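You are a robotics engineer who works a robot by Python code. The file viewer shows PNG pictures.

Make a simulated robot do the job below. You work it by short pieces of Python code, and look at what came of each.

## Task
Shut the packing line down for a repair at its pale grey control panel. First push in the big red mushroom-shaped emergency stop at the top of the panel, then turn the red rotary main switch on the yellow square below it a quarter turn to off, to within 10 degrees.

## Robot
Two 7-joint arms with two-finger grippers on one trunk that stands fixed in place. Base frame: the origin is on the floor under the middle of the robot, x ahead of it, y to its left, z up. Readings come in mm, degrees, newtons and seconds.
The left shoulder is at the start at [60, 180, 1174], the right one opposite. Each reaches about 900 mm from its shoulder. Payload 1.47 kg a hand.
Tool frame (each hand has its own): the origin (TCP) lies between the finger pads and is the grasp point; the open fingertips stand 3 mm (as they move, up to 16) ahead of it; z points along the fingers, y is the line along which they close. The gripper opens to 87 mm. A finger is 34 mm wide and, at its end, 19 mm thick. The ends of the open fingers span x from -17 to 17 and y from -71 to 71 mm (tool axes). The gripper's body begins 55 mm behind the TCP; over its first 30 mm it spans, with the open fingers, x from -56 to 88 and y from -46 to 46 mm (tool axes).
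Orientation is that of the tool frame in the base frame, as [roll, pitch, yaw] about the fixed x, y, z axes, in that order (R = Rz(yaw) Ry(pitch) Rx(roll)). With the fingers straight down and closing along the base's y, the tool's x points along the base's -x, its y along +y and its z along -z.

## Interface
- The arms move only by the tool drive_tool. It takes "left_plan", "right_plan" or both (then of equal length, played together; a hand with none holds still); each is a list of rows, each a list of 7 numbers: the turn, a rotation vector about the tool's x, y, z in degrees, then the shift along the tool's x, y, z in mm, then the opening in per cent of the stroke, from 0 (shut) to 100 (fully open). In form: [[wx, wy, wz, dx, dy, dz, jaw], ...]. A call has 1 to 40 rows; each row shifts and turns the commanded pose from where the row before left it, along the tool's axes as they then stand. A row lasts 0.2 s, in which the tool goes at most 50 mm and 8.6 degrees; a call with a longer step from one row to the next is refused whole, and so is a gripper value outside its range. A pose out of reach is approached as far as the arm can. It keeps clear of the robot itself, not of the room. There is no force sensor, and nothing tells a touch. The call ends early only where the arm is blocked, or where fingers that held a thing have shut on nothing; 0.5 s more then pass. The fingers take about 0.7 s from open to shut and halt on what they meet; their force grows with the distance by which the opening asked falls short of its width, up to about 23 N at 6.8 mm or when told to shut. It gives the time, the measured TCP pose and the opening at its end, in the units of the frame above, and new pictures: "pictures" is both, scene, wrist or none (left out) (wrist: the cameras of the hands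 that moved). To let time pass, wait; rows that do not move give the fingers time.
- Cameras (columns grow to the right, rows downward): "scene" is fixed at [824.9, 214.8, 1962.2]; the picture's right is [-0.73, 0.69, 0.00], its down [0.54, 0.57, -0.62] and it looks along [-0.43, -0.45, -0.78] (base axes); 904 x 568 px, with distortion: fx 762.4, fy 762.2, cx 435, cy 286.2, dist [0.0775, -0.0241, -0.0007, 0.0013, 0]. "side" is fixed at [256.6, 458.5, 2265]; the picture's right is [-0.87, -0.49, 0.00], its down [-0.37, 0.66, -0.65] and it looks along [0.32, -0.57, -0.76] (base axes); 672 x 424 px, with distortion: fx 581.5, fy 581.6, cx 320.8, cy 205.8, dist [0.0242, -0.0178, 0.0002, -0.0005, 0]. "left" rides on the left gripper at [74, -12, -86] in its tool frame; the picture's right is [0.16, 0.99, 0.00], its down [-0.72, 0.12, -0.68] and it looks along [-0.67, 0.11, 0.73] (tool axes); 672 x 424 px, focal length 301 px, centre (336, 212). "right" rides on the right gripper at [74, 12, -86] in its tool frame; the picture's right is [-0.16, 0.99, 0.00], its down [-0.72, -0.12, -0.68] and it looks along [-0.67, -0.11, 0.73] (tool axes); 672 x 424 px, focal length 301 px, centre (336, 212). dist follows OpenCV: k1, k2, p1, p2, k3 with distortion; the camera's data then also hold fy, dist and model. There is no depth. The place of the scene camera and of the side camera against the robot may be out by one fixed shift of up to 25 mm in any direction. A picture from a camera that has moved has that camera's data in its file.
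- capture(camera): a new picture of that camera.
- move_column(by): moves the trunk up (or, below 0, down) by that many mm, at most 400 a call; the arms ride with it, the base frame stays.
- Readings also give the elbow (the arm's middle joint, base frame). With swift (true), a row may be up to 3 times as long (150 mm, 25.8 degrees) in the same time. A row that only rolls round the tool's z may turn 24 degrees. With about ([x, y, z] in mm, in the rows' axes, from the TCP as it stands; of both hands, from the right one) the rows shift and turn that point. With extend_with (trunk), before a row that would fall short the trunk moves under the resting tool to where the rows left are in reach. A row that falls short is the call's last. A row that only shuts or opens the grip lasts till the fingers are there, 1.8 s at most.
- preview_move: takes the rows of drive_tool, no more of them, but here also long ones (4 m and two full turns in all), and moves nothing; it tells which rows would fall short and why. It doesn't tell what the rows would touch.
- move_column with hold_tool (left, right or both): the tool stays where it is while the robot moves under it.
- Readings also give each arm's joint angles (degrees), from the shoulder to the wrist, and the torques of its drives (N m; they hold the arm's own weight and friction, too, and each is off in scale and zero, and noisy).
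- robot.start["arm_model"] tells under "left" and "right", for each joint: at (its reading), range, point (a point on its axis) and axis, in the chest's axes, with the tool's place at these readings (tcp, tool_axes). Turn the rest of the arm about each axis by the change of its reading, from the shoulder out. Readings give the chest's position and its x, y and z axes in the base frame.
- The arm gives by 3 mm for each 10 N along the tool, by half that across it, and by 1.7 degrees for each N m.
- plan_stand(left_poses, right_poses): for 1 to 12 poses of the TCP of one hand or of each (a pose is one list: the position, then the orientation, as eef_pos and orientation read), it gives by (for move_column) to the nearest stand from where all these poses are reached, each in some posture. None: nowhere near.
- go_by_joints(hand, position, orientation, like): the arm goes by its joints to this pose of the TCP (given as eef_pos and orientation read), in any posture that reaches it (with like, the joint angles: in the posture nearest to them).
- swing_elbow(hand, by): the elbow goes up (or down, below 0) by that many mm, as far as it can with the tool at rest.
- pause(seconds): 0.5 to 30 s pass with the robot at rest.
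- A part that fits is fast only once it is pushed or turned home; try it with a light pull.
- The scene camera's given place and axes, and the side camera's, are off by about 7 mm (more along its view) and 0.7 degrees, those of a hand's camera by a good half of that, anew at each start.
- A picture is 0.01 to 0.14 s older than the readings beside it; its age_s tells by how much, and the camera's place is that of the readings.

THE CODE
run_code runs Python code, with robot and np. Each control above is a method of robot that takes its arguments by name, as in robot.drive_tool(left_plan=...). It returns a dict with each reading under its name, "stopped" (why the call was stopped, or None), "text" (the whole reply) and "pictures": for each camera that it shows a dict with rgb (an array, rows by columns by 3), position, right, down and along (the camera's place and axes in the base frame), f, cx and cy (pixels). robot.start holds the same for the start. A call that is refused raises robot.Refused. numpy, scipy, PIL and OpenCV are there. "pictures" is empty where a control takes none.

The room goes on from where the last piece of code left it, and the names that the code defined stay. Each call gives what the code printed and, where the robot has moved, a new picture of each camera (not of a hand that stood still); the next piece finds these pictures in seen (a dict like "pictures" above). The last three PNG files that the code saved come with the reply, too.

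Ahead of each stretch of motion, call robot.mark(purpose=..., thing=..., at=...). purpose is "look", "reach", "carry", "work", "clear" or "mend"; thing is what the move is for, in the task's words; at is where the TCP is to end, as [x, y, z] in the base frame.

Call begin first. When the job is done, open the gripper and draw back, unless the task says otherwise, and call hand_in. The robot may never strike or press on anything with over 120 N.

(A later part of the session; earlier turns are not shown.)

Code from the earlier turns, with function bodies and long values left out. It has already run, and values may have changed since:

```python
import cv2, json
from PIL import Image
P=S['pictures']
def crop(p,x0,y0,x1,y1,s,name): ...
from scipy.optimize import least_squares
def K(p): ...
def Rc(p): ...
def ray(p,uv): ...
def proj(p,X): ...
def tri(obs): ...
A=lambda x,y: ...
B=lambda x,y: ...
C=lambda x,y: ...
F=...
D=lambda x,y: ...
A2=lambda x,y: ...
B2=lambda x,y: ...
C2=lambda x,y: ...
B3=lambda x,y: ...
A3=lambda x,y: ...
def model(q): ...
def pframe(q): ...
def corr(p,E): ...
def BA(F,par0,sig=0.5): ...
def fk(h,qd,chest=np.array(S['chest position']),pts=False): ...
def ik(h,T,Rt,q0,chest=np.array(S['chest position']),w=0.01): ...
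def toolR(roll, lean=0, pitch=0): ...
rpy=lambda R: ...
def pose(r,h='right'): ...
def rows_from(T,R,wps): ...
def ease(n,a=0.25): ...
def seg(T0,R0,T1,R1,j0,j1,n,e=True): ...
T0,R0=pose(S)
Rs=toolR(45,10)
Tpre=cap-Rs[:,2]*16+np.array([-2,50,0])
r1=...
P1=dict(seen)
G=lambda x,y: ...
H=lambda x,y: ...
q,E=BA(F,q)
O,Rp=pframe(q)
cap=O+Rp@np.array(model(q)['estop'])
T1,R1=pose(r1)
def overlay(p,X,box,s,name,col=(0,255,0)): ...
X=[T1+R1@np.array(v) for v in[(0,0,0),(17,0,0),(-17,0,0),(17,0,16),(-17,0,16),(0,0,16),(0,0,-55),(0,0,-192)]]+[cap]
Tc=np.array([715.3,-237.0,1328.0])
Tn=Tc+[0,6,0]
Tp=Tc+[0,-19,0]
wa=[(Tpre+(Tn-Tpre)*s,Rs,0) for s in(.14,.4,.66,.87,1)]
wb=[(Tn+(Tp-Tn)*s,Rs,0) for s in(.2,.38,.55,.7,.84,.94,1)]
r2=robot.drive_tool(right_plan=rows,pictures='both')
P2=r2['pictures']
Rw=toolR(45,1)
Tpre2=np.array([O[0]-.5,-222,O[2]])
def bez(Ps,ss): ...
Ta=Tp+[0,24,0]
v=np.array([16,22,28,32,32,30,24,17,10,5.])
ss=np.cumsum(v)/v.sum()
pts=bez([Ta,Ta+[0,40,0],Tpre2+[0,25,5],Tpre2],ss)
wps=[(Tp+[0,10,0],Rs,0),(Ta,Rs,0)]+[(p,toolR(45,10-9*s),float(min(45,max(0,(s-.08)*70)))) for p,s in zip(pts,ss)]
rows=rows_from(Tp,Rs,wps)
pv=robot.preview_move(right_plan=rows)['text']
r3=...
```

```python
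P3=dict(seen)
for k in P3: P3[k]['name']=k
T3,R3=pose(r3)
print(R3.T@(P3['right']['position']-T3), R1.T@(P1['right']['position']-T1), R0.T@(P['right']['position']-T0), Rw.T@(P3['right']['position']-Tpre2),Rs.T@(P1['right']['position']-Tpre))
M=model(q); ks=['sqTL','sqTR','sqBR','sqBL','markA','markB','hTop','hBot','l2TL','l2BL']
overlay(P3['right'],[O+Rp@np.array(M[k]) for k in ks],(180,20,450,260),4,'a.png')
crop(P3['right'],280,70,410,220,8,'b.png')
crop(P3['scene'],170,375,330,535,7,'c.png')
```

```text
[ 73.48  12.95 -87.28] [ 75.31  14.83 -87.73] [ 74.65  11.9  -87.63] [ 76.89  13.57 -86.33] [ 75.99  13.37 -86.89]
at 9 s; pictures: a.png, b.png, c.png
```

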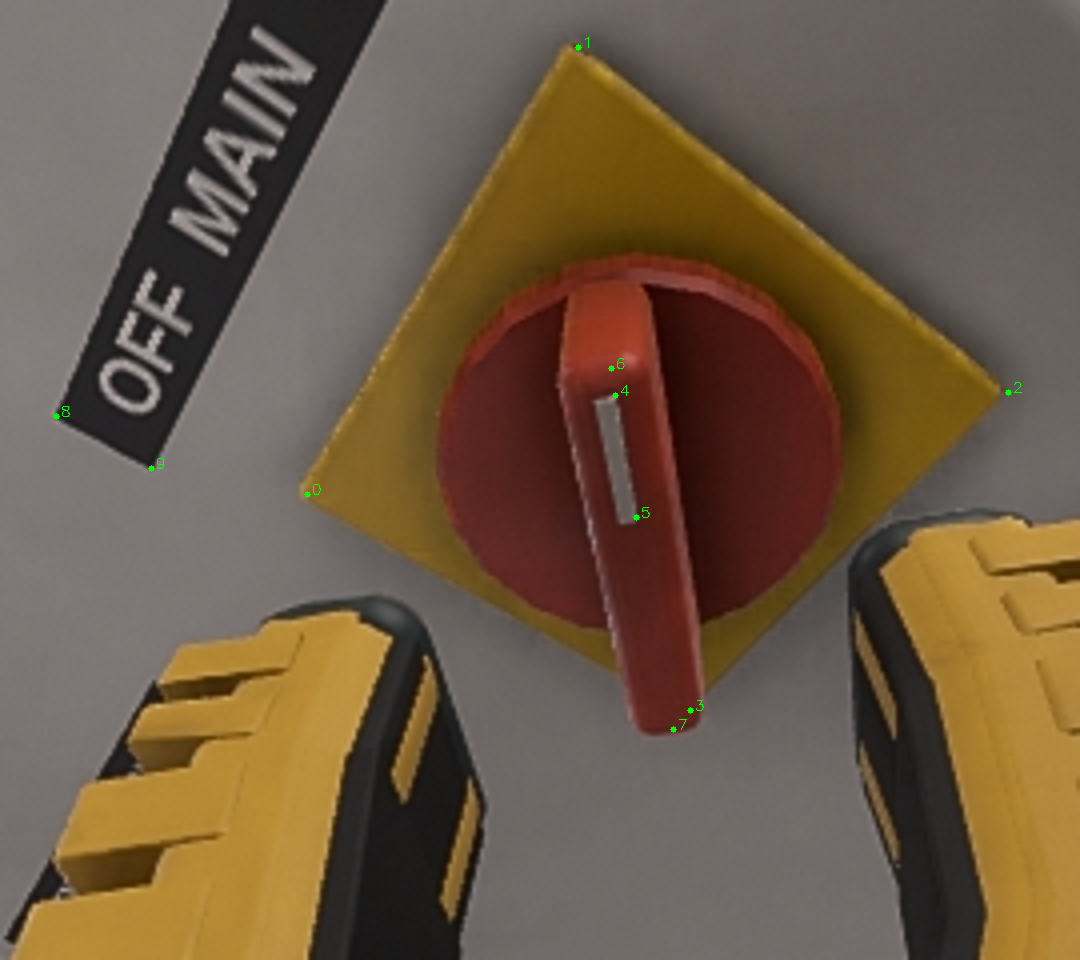

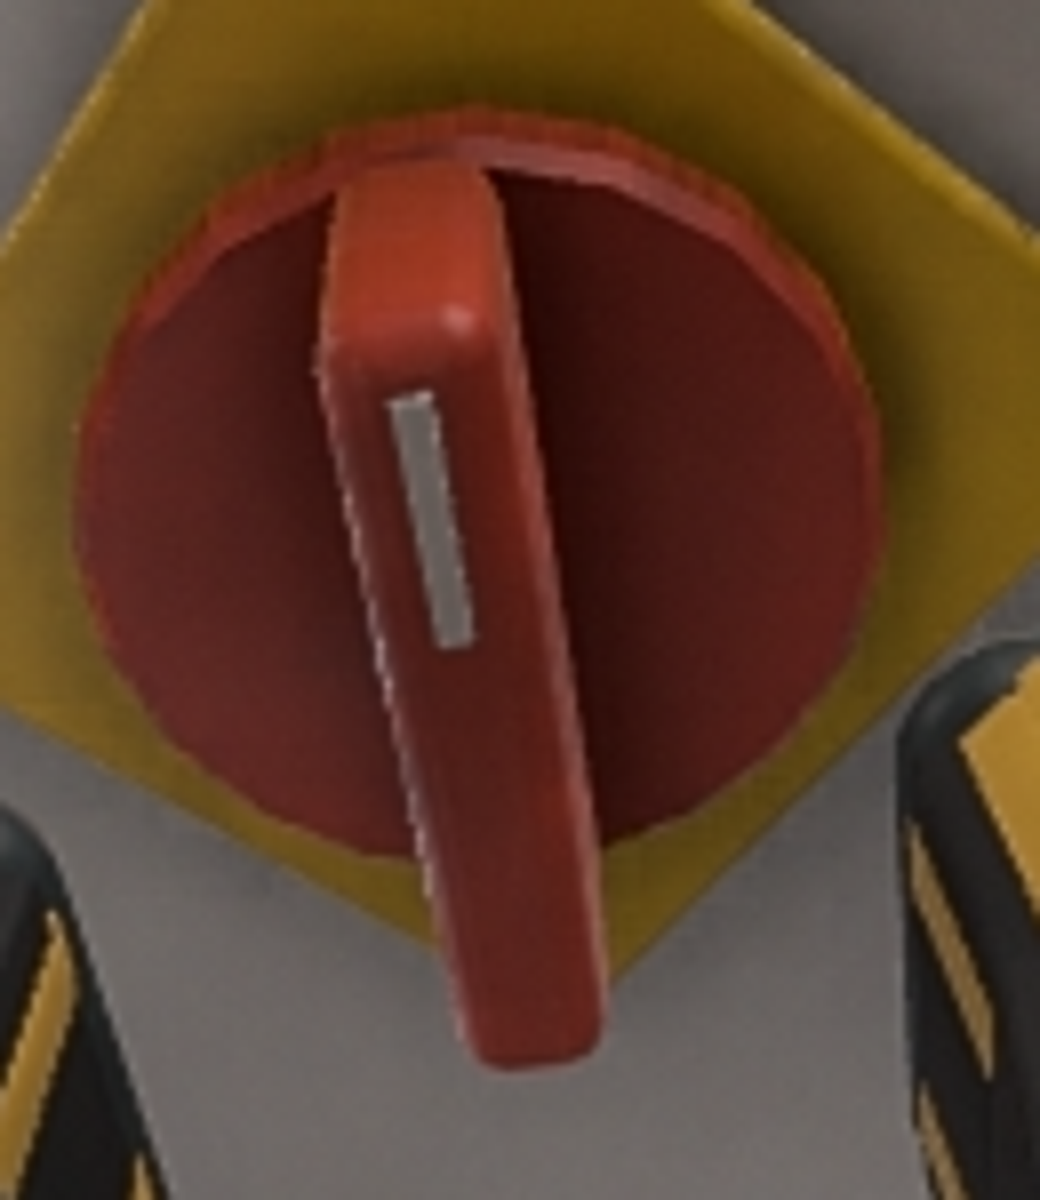

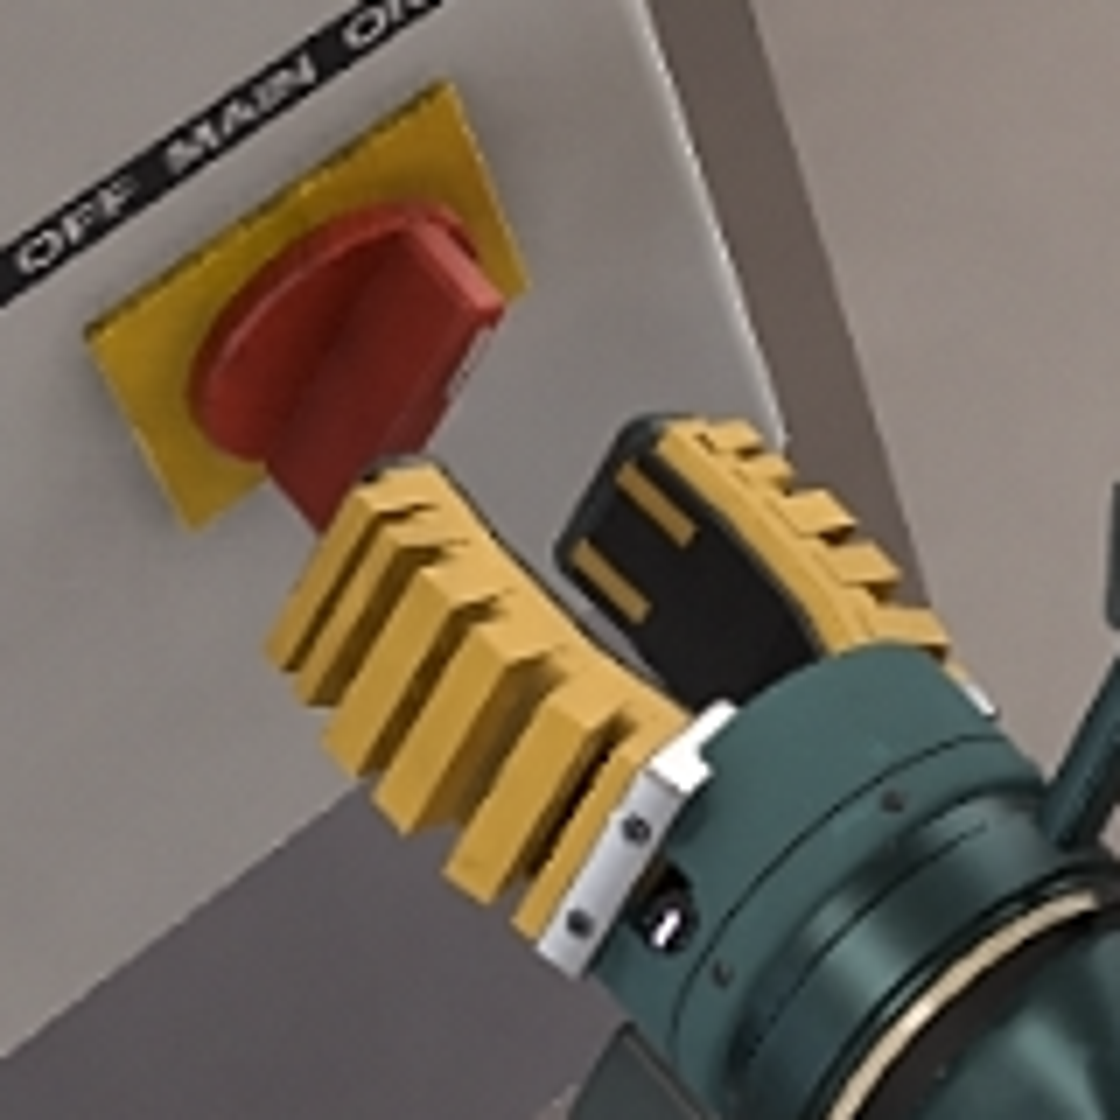

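```python
I=lambda x,y:(P3['right'],np.array([180+x/4-.5,20+y/4-.5]))
I2=lambda x,y:(P3['right'],np.array([280+x/8-.5,70+y/8-.5]))
Js=lambda x,y:(P3['scene'],np.array([170+x/7-.5,375+y/7-.5]))
F['sqTL'].append(I(299,492));F['sqTR'].append(I(571,48));F['sqBR'].append(I(1005,396));F['l2TL'].append(I(55,417));F['l2BL']=[I(153,468)]
F['markA'].append(I2(409,396));F['markB'].append(I2(457,647))
F['czTR'].append((P3['right'],np.array([56.,124.])))
q,E=BA(F,q); O,Rp=pframe(q); print(O)
st={'p+tip':[I(856,622),Js(624,472)],'p+near':[I(896,727),Js(689,537)],'p-tip':[I(861,755),Js(578,548)],'p-near':[I(897,860),Js(642,616)]}
for k,o in st.items():
    X,e=tri([(corr(p,E),uv) for p,uv in o]); print(k,Rw.T@(X-Tpre2),e)
obs=[((1,1,0),I(856,622)),((1,1,1),I(896,727)),((-1,1,0),I(861,755)),((-1,1,1),I(897,860)),((1,-1,0),I(433,668)),((1,-1,1),I(397,792)),((-1,-1,0),I(475,790)),((-1,-1,1),I(447,912)),
((1,1,0),Js(624,472)),((1,1,1),Js(689,537)),((-1,1,0),Js(578,548)),((-1,1,1),Js(642,616))]
def rr(x):
    r=[]
    for (a,b,c),(p,uv) in obs:
        r+=list(proj(corr(p,E),Tpre2+Rw@np.array([x[0]+a*x[2],x[1]+b*x[3+c],x[5+c]]))[0]-uv)
    return r
s=least_squares(rr,[0,0,10,20,22,12,-3]); print(s.x,np.abs(s.fun).max())
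print('handle front in tool',Rw.T@(O+Rp[:,2]*q['hn']-Tpre2))
th=np.radians(np.arange(0,360,30))
X=[O+Rp@np.array([25.5*np.cos(t),25.5*np.sin(t),10]) for t in th]
overlay(P3['right'],X,(280,70,410,220),6,'a.png'); overlay(P3['scene'],X,(170,375,260,465),9,'b.png')
```

```text
{'X': (718.4, 1.7), 'Y': (-293.5, 0.7), 'Z': (1137.0, 1.1), 'yaw': (0.0, 0.2), 'sq': (34.4, 0.1), 'sqn': (3.5, 0.4), 'ev': (189.6, 0.3), 'en': (43.0, 0.5), 'lw': (50.0, 0.3), 'lv1': (256.9, 0.4), 'lv0': (243.2, 0.4), 'l2w': (44.9, 0.2), 'l2v': (66.9, 0.3), 'su': (60.0, 0.4), 'sv1': (265.6, 0.6), 'sv0': (-142.1, 1.5), 'su0': (-352.1, 1.9), 'du1': (-65.5, 0.4), 'du0': (-335.7, 1.7), 'dv1': (255.1, 0.4), 'dv0': (165.3, 0.5), 'dn': (1.3, 0.4), 'ha': (45.2, 0.4), 'hn': (34.7, 0.4), 'ma': (23.1, 0.3), 'mb': (7.7, 0.3), 'hr': (25.7, 0.4), 'bu': (-125.5, 0.6), 'bv': (90.4, 2.2), 'bn': (10.8, 1.5), 'ru': (-215.8, 0.9), 'rv': (0.5, 2.5), 'czu0': (-160.0, 0.7), 'czu1': (-89.9, 0.4), 'czv': (128.9, 0.5), 'ocu0': (-167.4, 0.7), 'ocu1': (-82.7, 0.6), 'ocv': (39.0, 0.9)}
{'scene': array([ -0.76,   1.88, -10.72,   0.01,  -0.05,   0.  ]), 'side': array([ 3.45,  0.79,  6.1 ,  0.04, -0.09,  0.48]), 'left': array([-1.59,  0.13,  0.04,  0.01,  0.45, -0.34]), 'right': array([-2.9 , -3.54,  1.77, -0.03,  0.18, -0.25]), 'shift': array([  3.46,  -3.64, -12.07])}
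rms 0.571825512086996 2.0501055650327853
[ 718.44 -293.48 1136.96]
p+tip [ 6.78 21.66 13.07] [array([ 0.05, -0.67]), array([-0.03,  0.22])]
p+near [ 7.18 22.76 -3.82] [array([0.  , 0.46]), array([ 0.  , -0.14])]
p-tip [-10.24  21.53  12.95] [array([-0.05, -1.63]), array([0. , 0.6])]
p-near [-9.99 22.65 -3.81] [array([0.04, 0.37]), array([-0.02, -0.12])]
[-1.51  0.34  8.64 21.13 22.45 12.91 -3.72] 1.691394301676155
handle front in tool [-0.85 -0.75 36.78]
at 9 s; pictures: a.png, b.png
```

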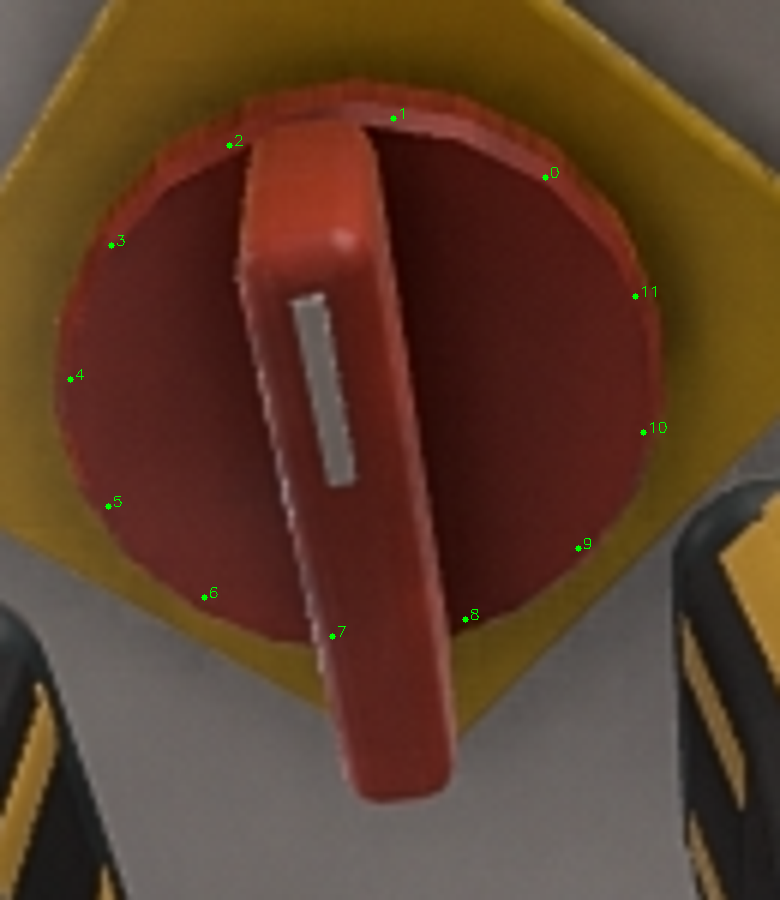

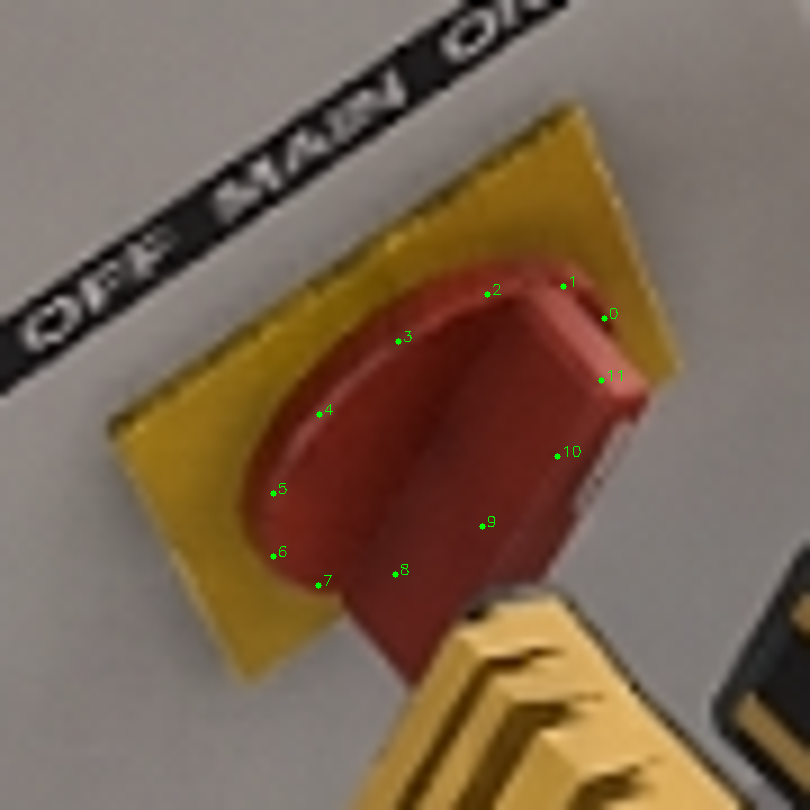

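```python
Tg=Tpre2+Rw@np.array([0.7,-1.0,40]); Rg=toolR(45,0)
wps=[(Tpre2+(Tg-Tpre2)*s,toolR(45,1-s),j) for s,j in((.2,45),(.55,45),(.85,40),(1,35))]+[(Tg,Rg,0)]
rows=rows_from(Tpre2,Rw,wps); rows[-1]=[0,0,0,0,0,0,0]
pv=robot.preview_move(right_plan=rows+[[0,0,-92,0,0,0,0],[0,0,0,0,0,-50,45]])['text']; print(pv)
if 'every row' in pv:
    robot.mark(purpose='reach',thing='red rotary main switch',at=[float(v) for v in Tg])
    r4=robot.drive_tool(right_plan=rows,pictures='both'); print(r4['text'],Tg)
    crop(r4['pictures']['scene'],160,365,320,525,6,'a.png'); crop(r4['pictures']['right'],200,0,480,300,4,'b.png')
```

```text
every row is in reach
time_s: 11.3
left_eef_pos: [319.6, 42.8, 1493.7]
left_orientation: [-180.0, 0.0, 179.9]
left_width: 86.6
left_joint angles: [-45.5, 5.2, 4.5, 78.2, -14.1, 111.7, 46.6]
left_joint torques: [-2.07, -5.35, 2.17, -6.56, 0.02, 0.0, -0.05]
left_elbow: [108.0, 254.9, 1526.7]
right_eef_pos: [714.8, -261.4, 1139.7]
right_orientation: [-89.9, -45.0, 179.9]
right_width: 4.3
right_joint angles: [-13.9, 72.5, -14.2, 50.5, -90.9, 101.3, -15.3]
right_joint torques: [-8.26, -17.04, -1.37, -7.14, -0.71, 0.79, 0.06]
right_elbow: [410.4, -133.6, 1269.4]
right joints allow a turn about the tool's z of: [180.0, -150.0]
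trunk travel left (down, up): [-173.0, 57.0]
chest position: [28.6, -0.1, 1174.8]
chest axes: [[1.0, 0.0, -0.0001], [0.0, 1.0, -0.0002], [0.0001, 0.0002, 1.0]] [ 717.58 -261.99 1138.23]
at 11 s; pictures: scene, right, side, a.png, b.png
```

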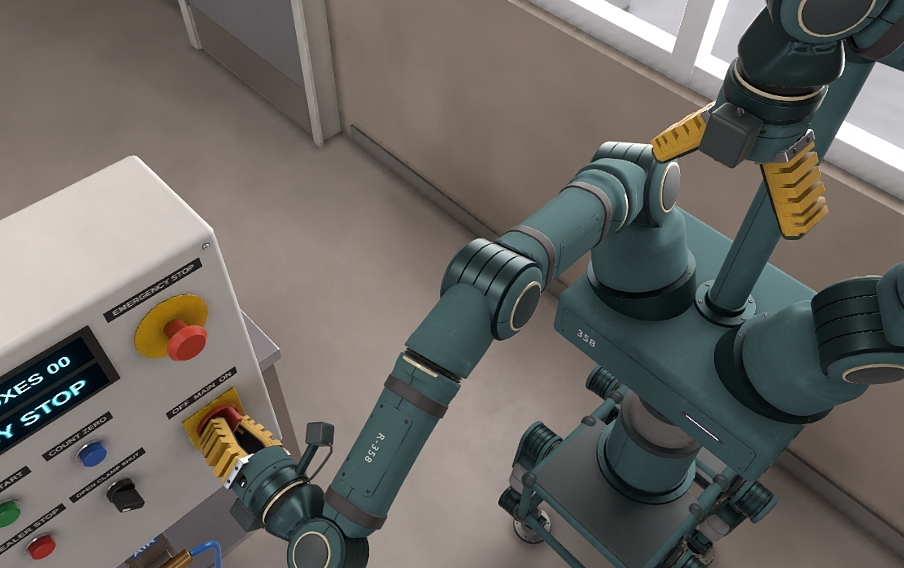

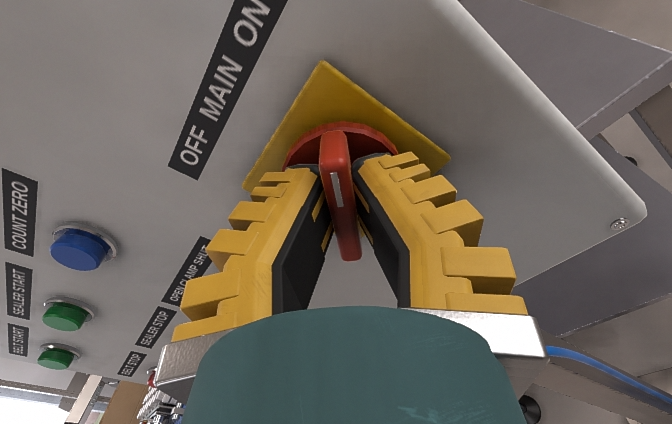

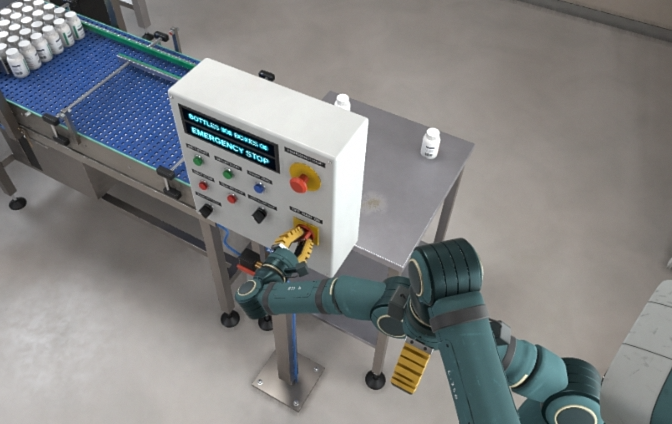

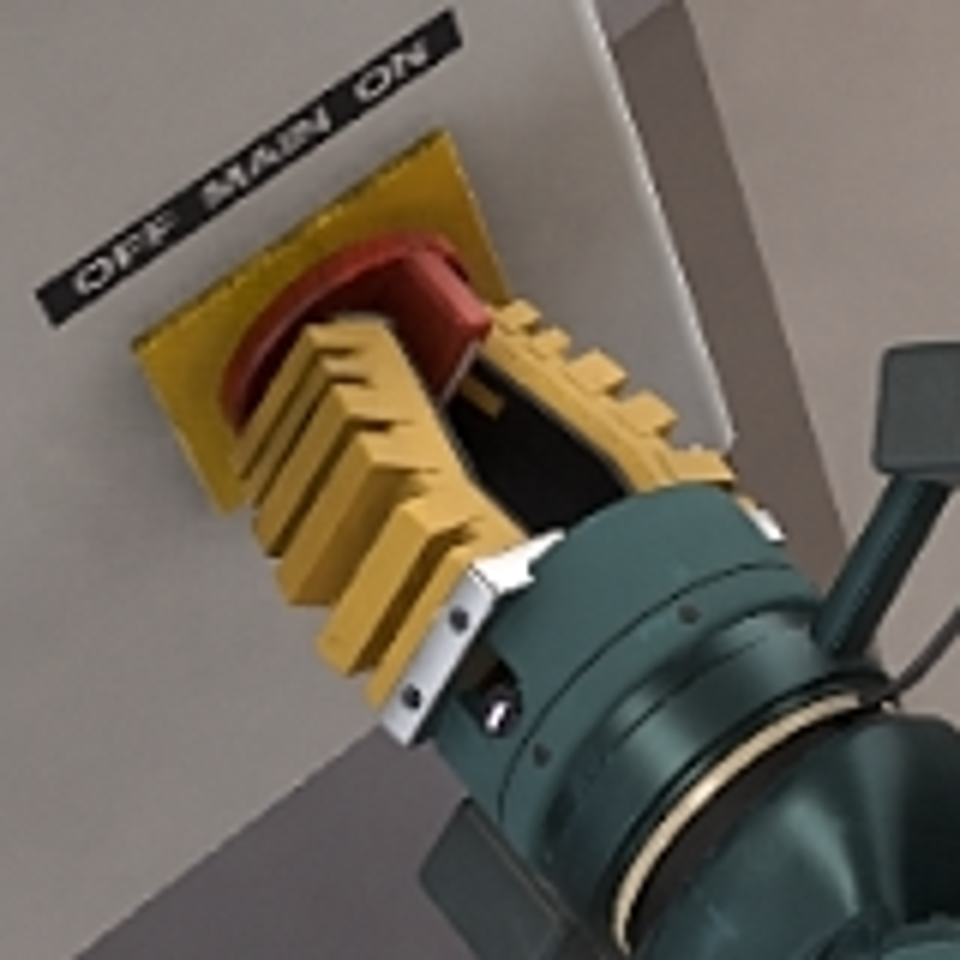

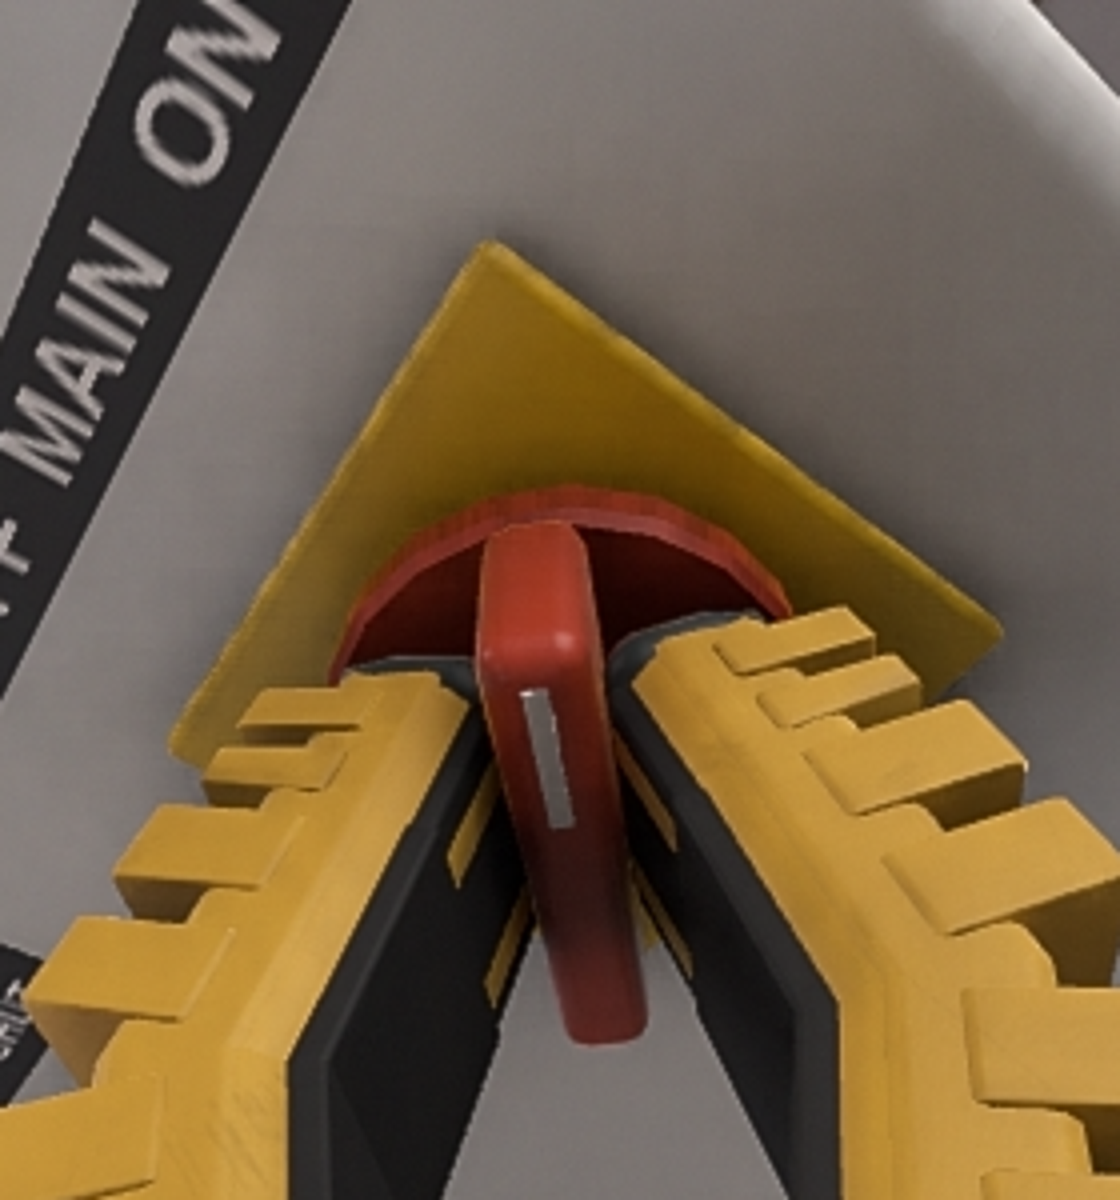

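```python
rows=[[0,0,-a,0,0,0,0] for a in(4,8,10,10,10,10,10,10,9,6,3)]
print(sum(r[2] for r in rows))
robot.mark(purpose='work',thing='red rotary main switch',at=[float(v) for v in Tg])
r5=robot.drive_tool(right_plan=rows,pictures='both'); print(r5['text'])
crop(r5['pictures']['scene'],160,365,320,525,6,'a.png'); crop(r5['pictures']['right'],200,0,480,300,4,'b.png')
```

```text
-90
time_s: 14.0
left_eef_pos: [318.7, 42.8, 1493.9]
left_orientation: [-180.0, 0.0, 179.9]
left_width: 86.6
left_joint angles: [-45.5, 5.2, 4.5, 78.1, -14.1, 111.8, 46.6]
left_joint torques: [-2.23, -5.57, 2.13, -6.38, -0.01, -0.02, -0.03]
left_elbow: [108.0, 254.9, 1526.7]
right_eef_pos: [715.2, -261.3, 1139.9]
right_orientation: [90.2, -45.2, 0.1]
right_width: 4.2
right_joint angles: [-14.2, 72.5, -14.9, 50.4, -90.2, 100.7, -105.3]
right_joint torques: [-8.46, -16.08, -1.03, -8.04, -0.99, 0.05, -0.16]
right_elbow: [408.6, -129.2, 1272.3]
right joints allow a turn about the tool's z of: [270.0, -60.0]
trunk travel left (down, up): [-173.0, 57.0]
chest position: [30.1, 0.5, 1172.8]
chest axes: [[1.0, 0.0, 0.0006], [0.0, 1.0, -0.0002], [-0.0006, 0.0002, 1.0]]
at 14 s; pictures: scene, right, side, a.png, b.png
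```

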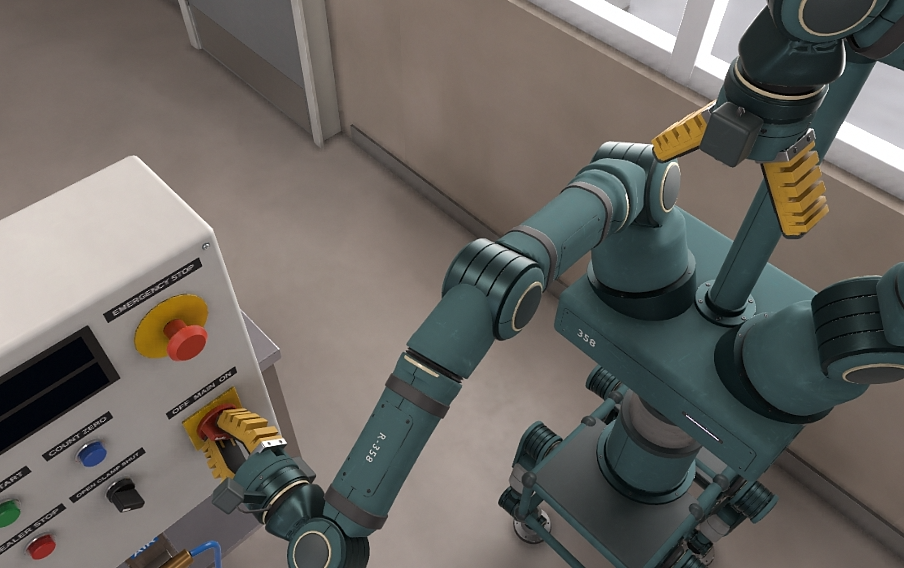

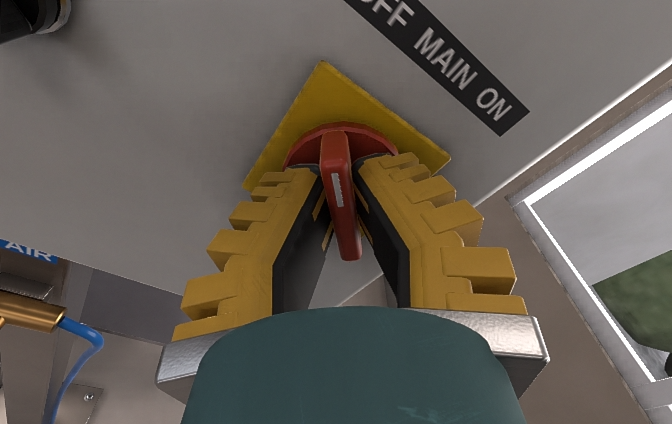

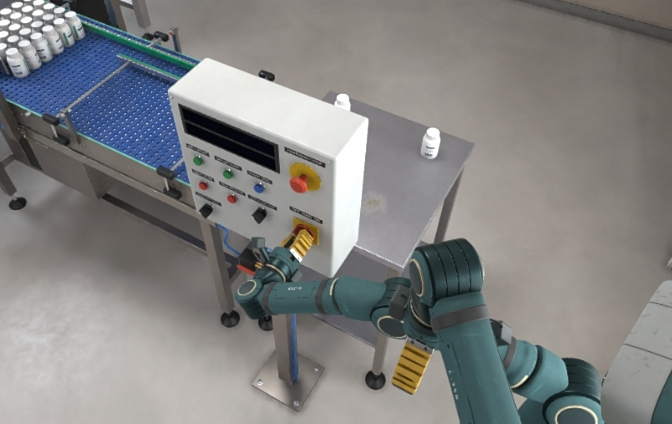

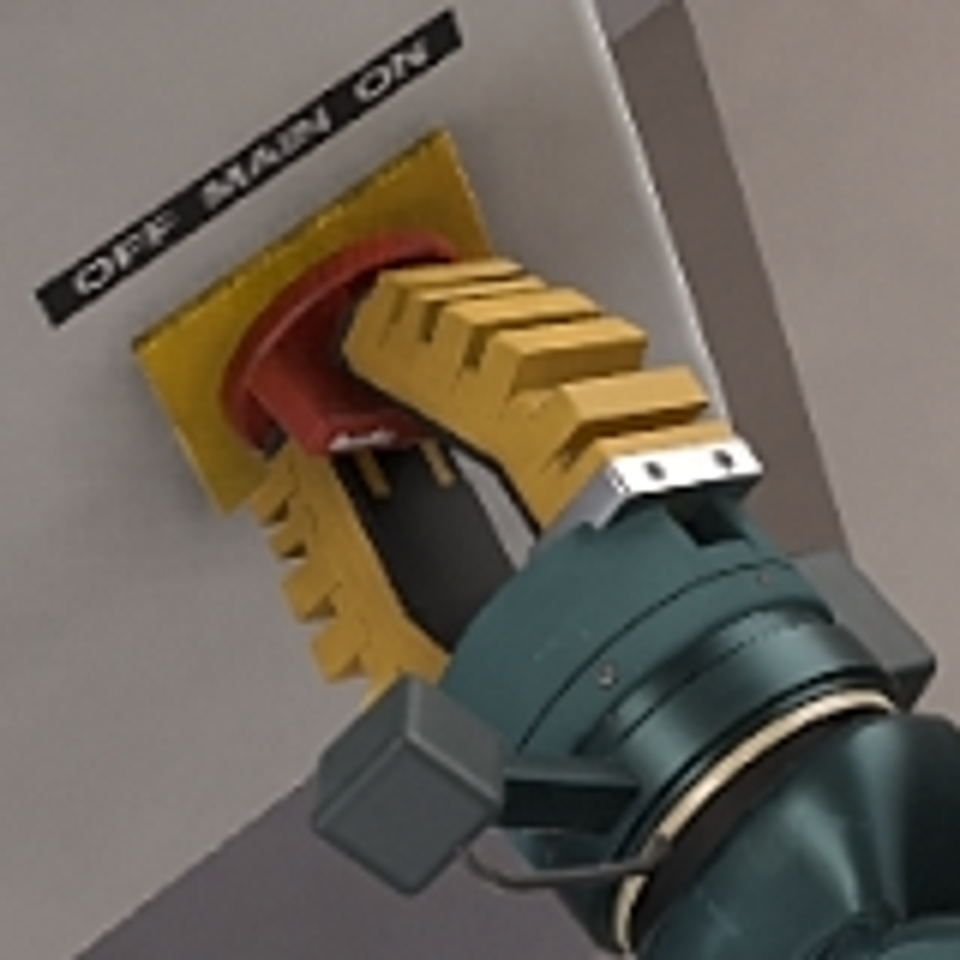

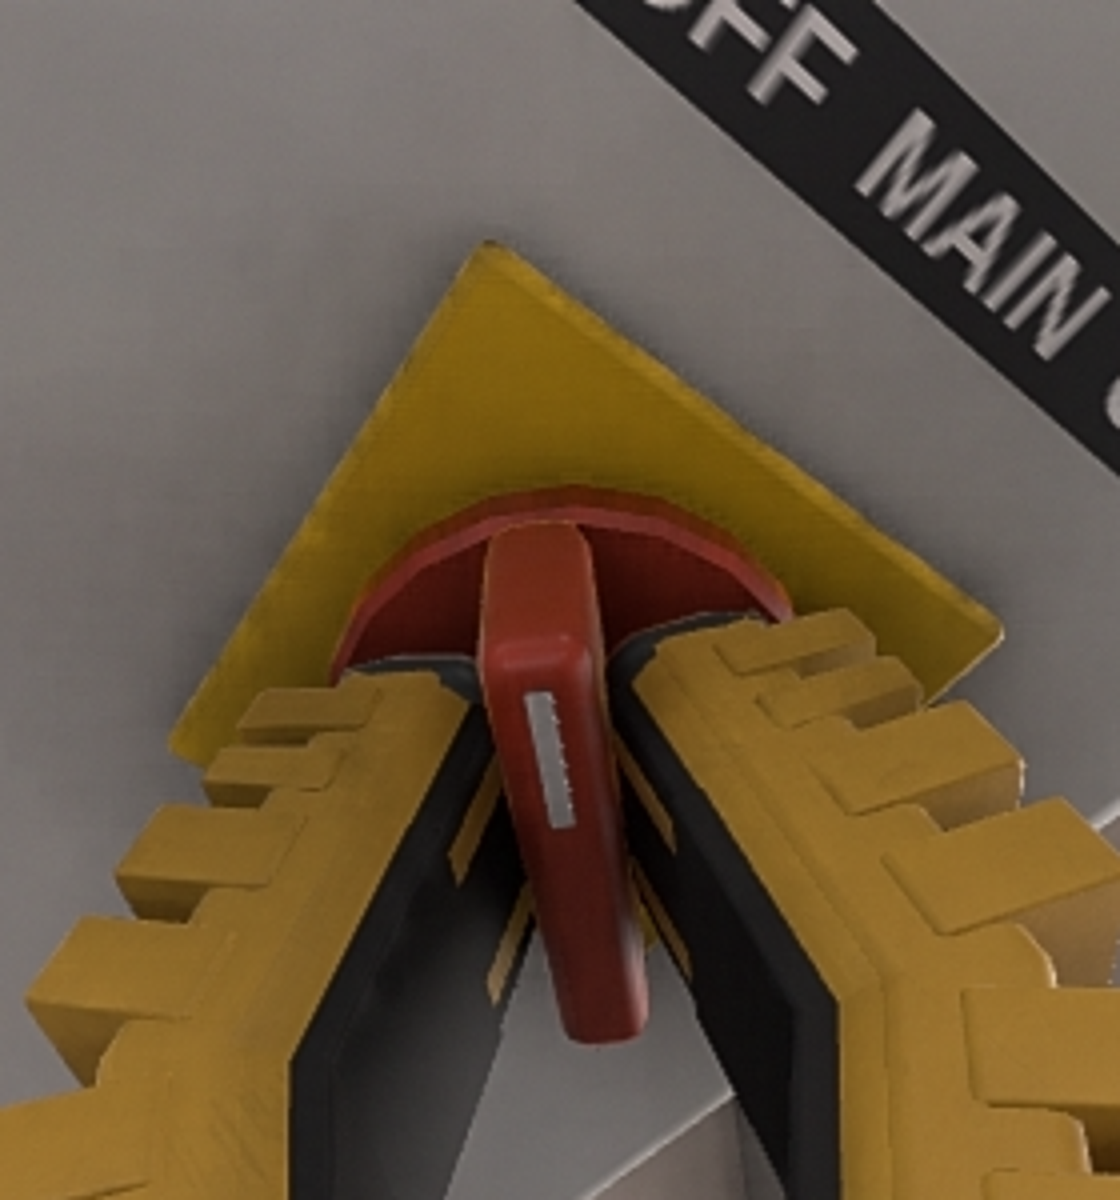

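```python
Ro=toolR(-45,0)
offs=[(0,8,0),(0,28,0),(-4,56,0),(-14,86,0),(-27,110,0),(-37,124,0),(-41,129,0)]
wps=[(Tg+np.array(o),toolR(-45,l),j) for o,l,j in zip(offs,(0,0,2,5,8,10,10.5),(55,70,85,100,100,100,100))]
rows=[[0,0,0,0,0,0,45]]+rows_from(Tg,Ro,wps)
pv=robot.preview_move(right_plan=rows)['text']; print(pv)
if 'every row' in pv:
    robot.mark(purpose='clear',thing='red rotary main switch',at=[float(v) for v in wps[-1][0]])
    r6=robot.drive_tool(right_plan=rows,pictures='both'); print(r6['text'])
    P6=r6['pictures']
    for k in P6: P6[k]['name']=k
    q2=dict(q,ha=-45.0); M=model(q2); X=[O+Rp@np.array(M[k]) for k in('markA','markB','hBot')]
    overlay(P6['scene'],X,(110,280,270,470),5,'a.png'); overlay(P6['right'],X,(240,0,420,180),5,'b.png')
```

```text
every row is in reach
time_s: 16.6
left_eef_pos: [319.4, 42.5, 1493.7]
left_orientation: [-180.0, 0.0, 179.9]
left_width: 86.6
left_joint angles: [-45.5, 5.2, 4.5, 78.1, -14.1, 111.7, 46.6]
left_joint torques: [-2.34, -5.53, 2.23, -6.42, 0.03, -0.02, -0.03]
left_elbow: [108.0, 254.9, 1526.7]
right_eef_pos: [674.5, -133.8, 1138.2]
right_orientation: [89.6, -44.9, 10.7]
right_width: 87.2
right_joint angles: [-27.5, 69.5, -14.4, 66.7, -87.1, 102.2, -96.1]
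right_joint torques: [-8.89, -15.9, -0.71, -7.93, -0.95, 0.87, 0.02]
right_elbow: [377.4, -66.8, 1314.0]
right joints allow a turn about the tool's z of: [270.0, -70.0]
trunk travel left (down, up): [-173.0, 57.0]
chest position: [29.3, -0.5, 1173.4]
chest axes: [[1.0, 0.0, -0.0001], [0.0, 1.0, 0.0], [0.0001, 0.0, 1.0]]
at 17 s; pictures: scene, right, side, a.png, b.png
```

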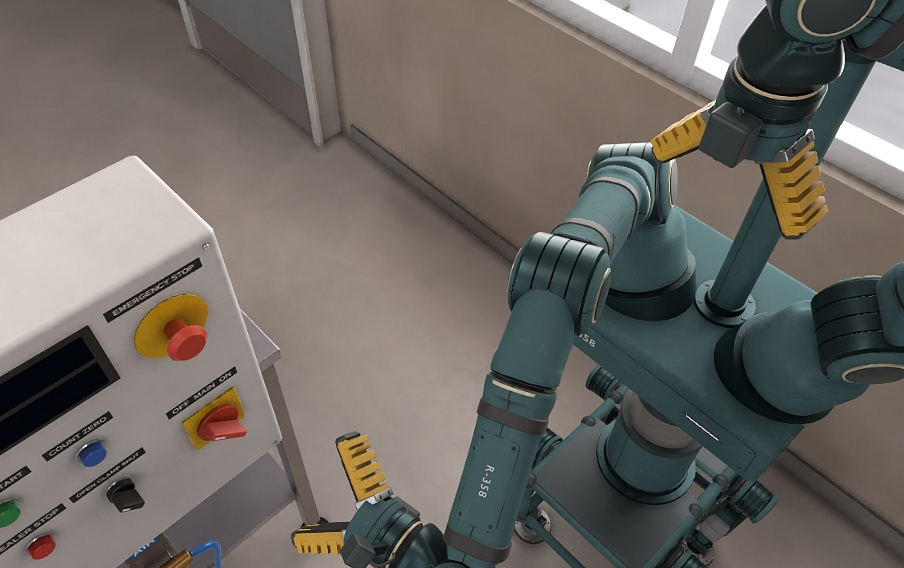

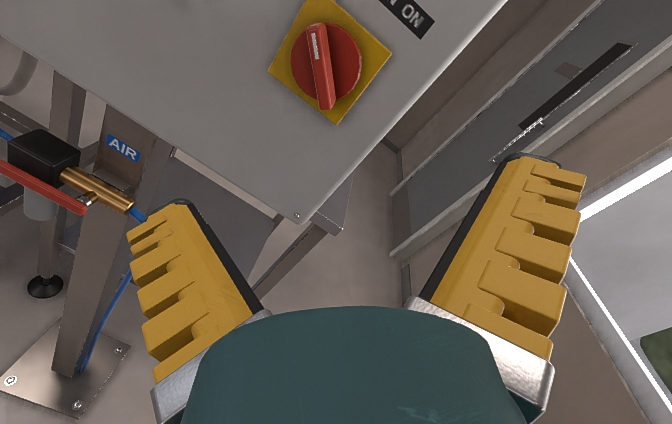

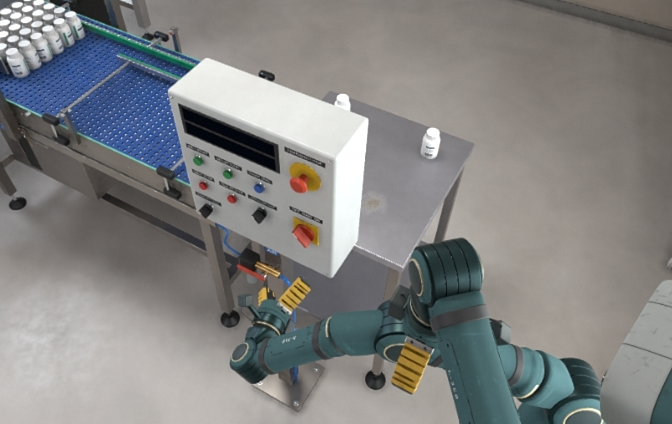

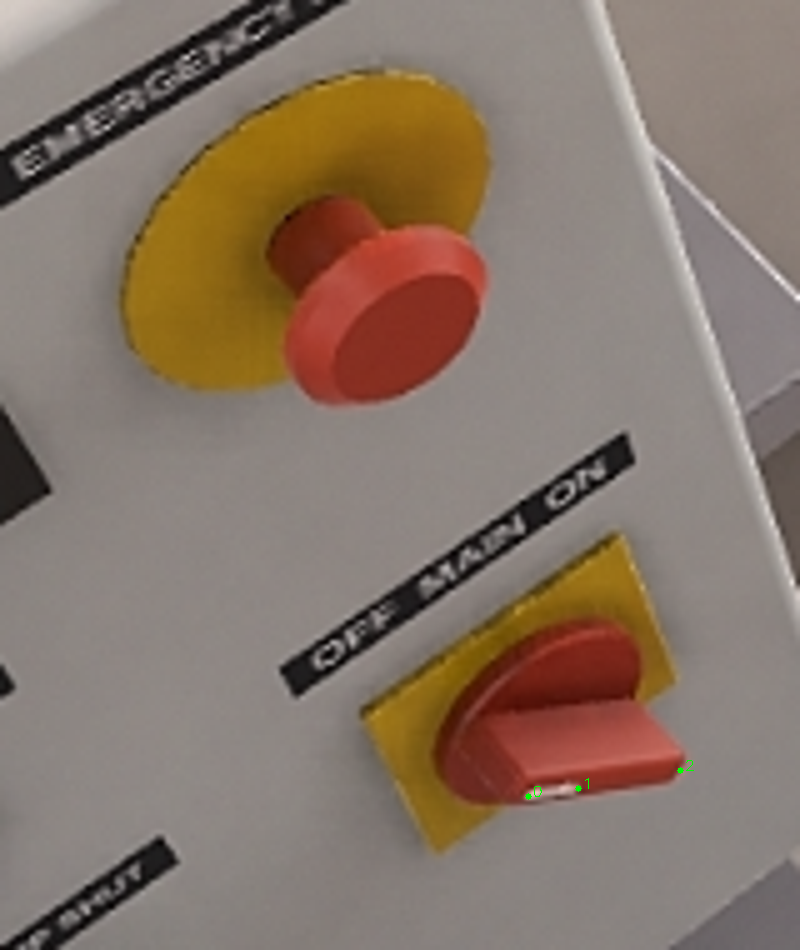

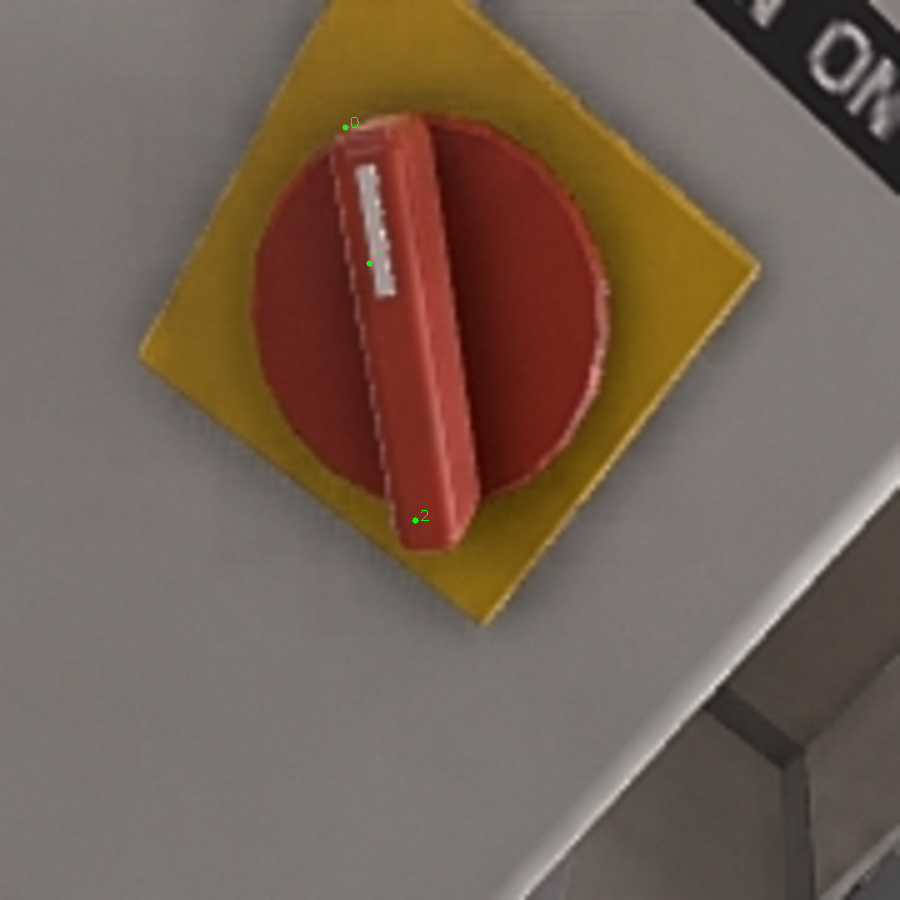

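Request:
hand_in()

```text
Handed in.
```

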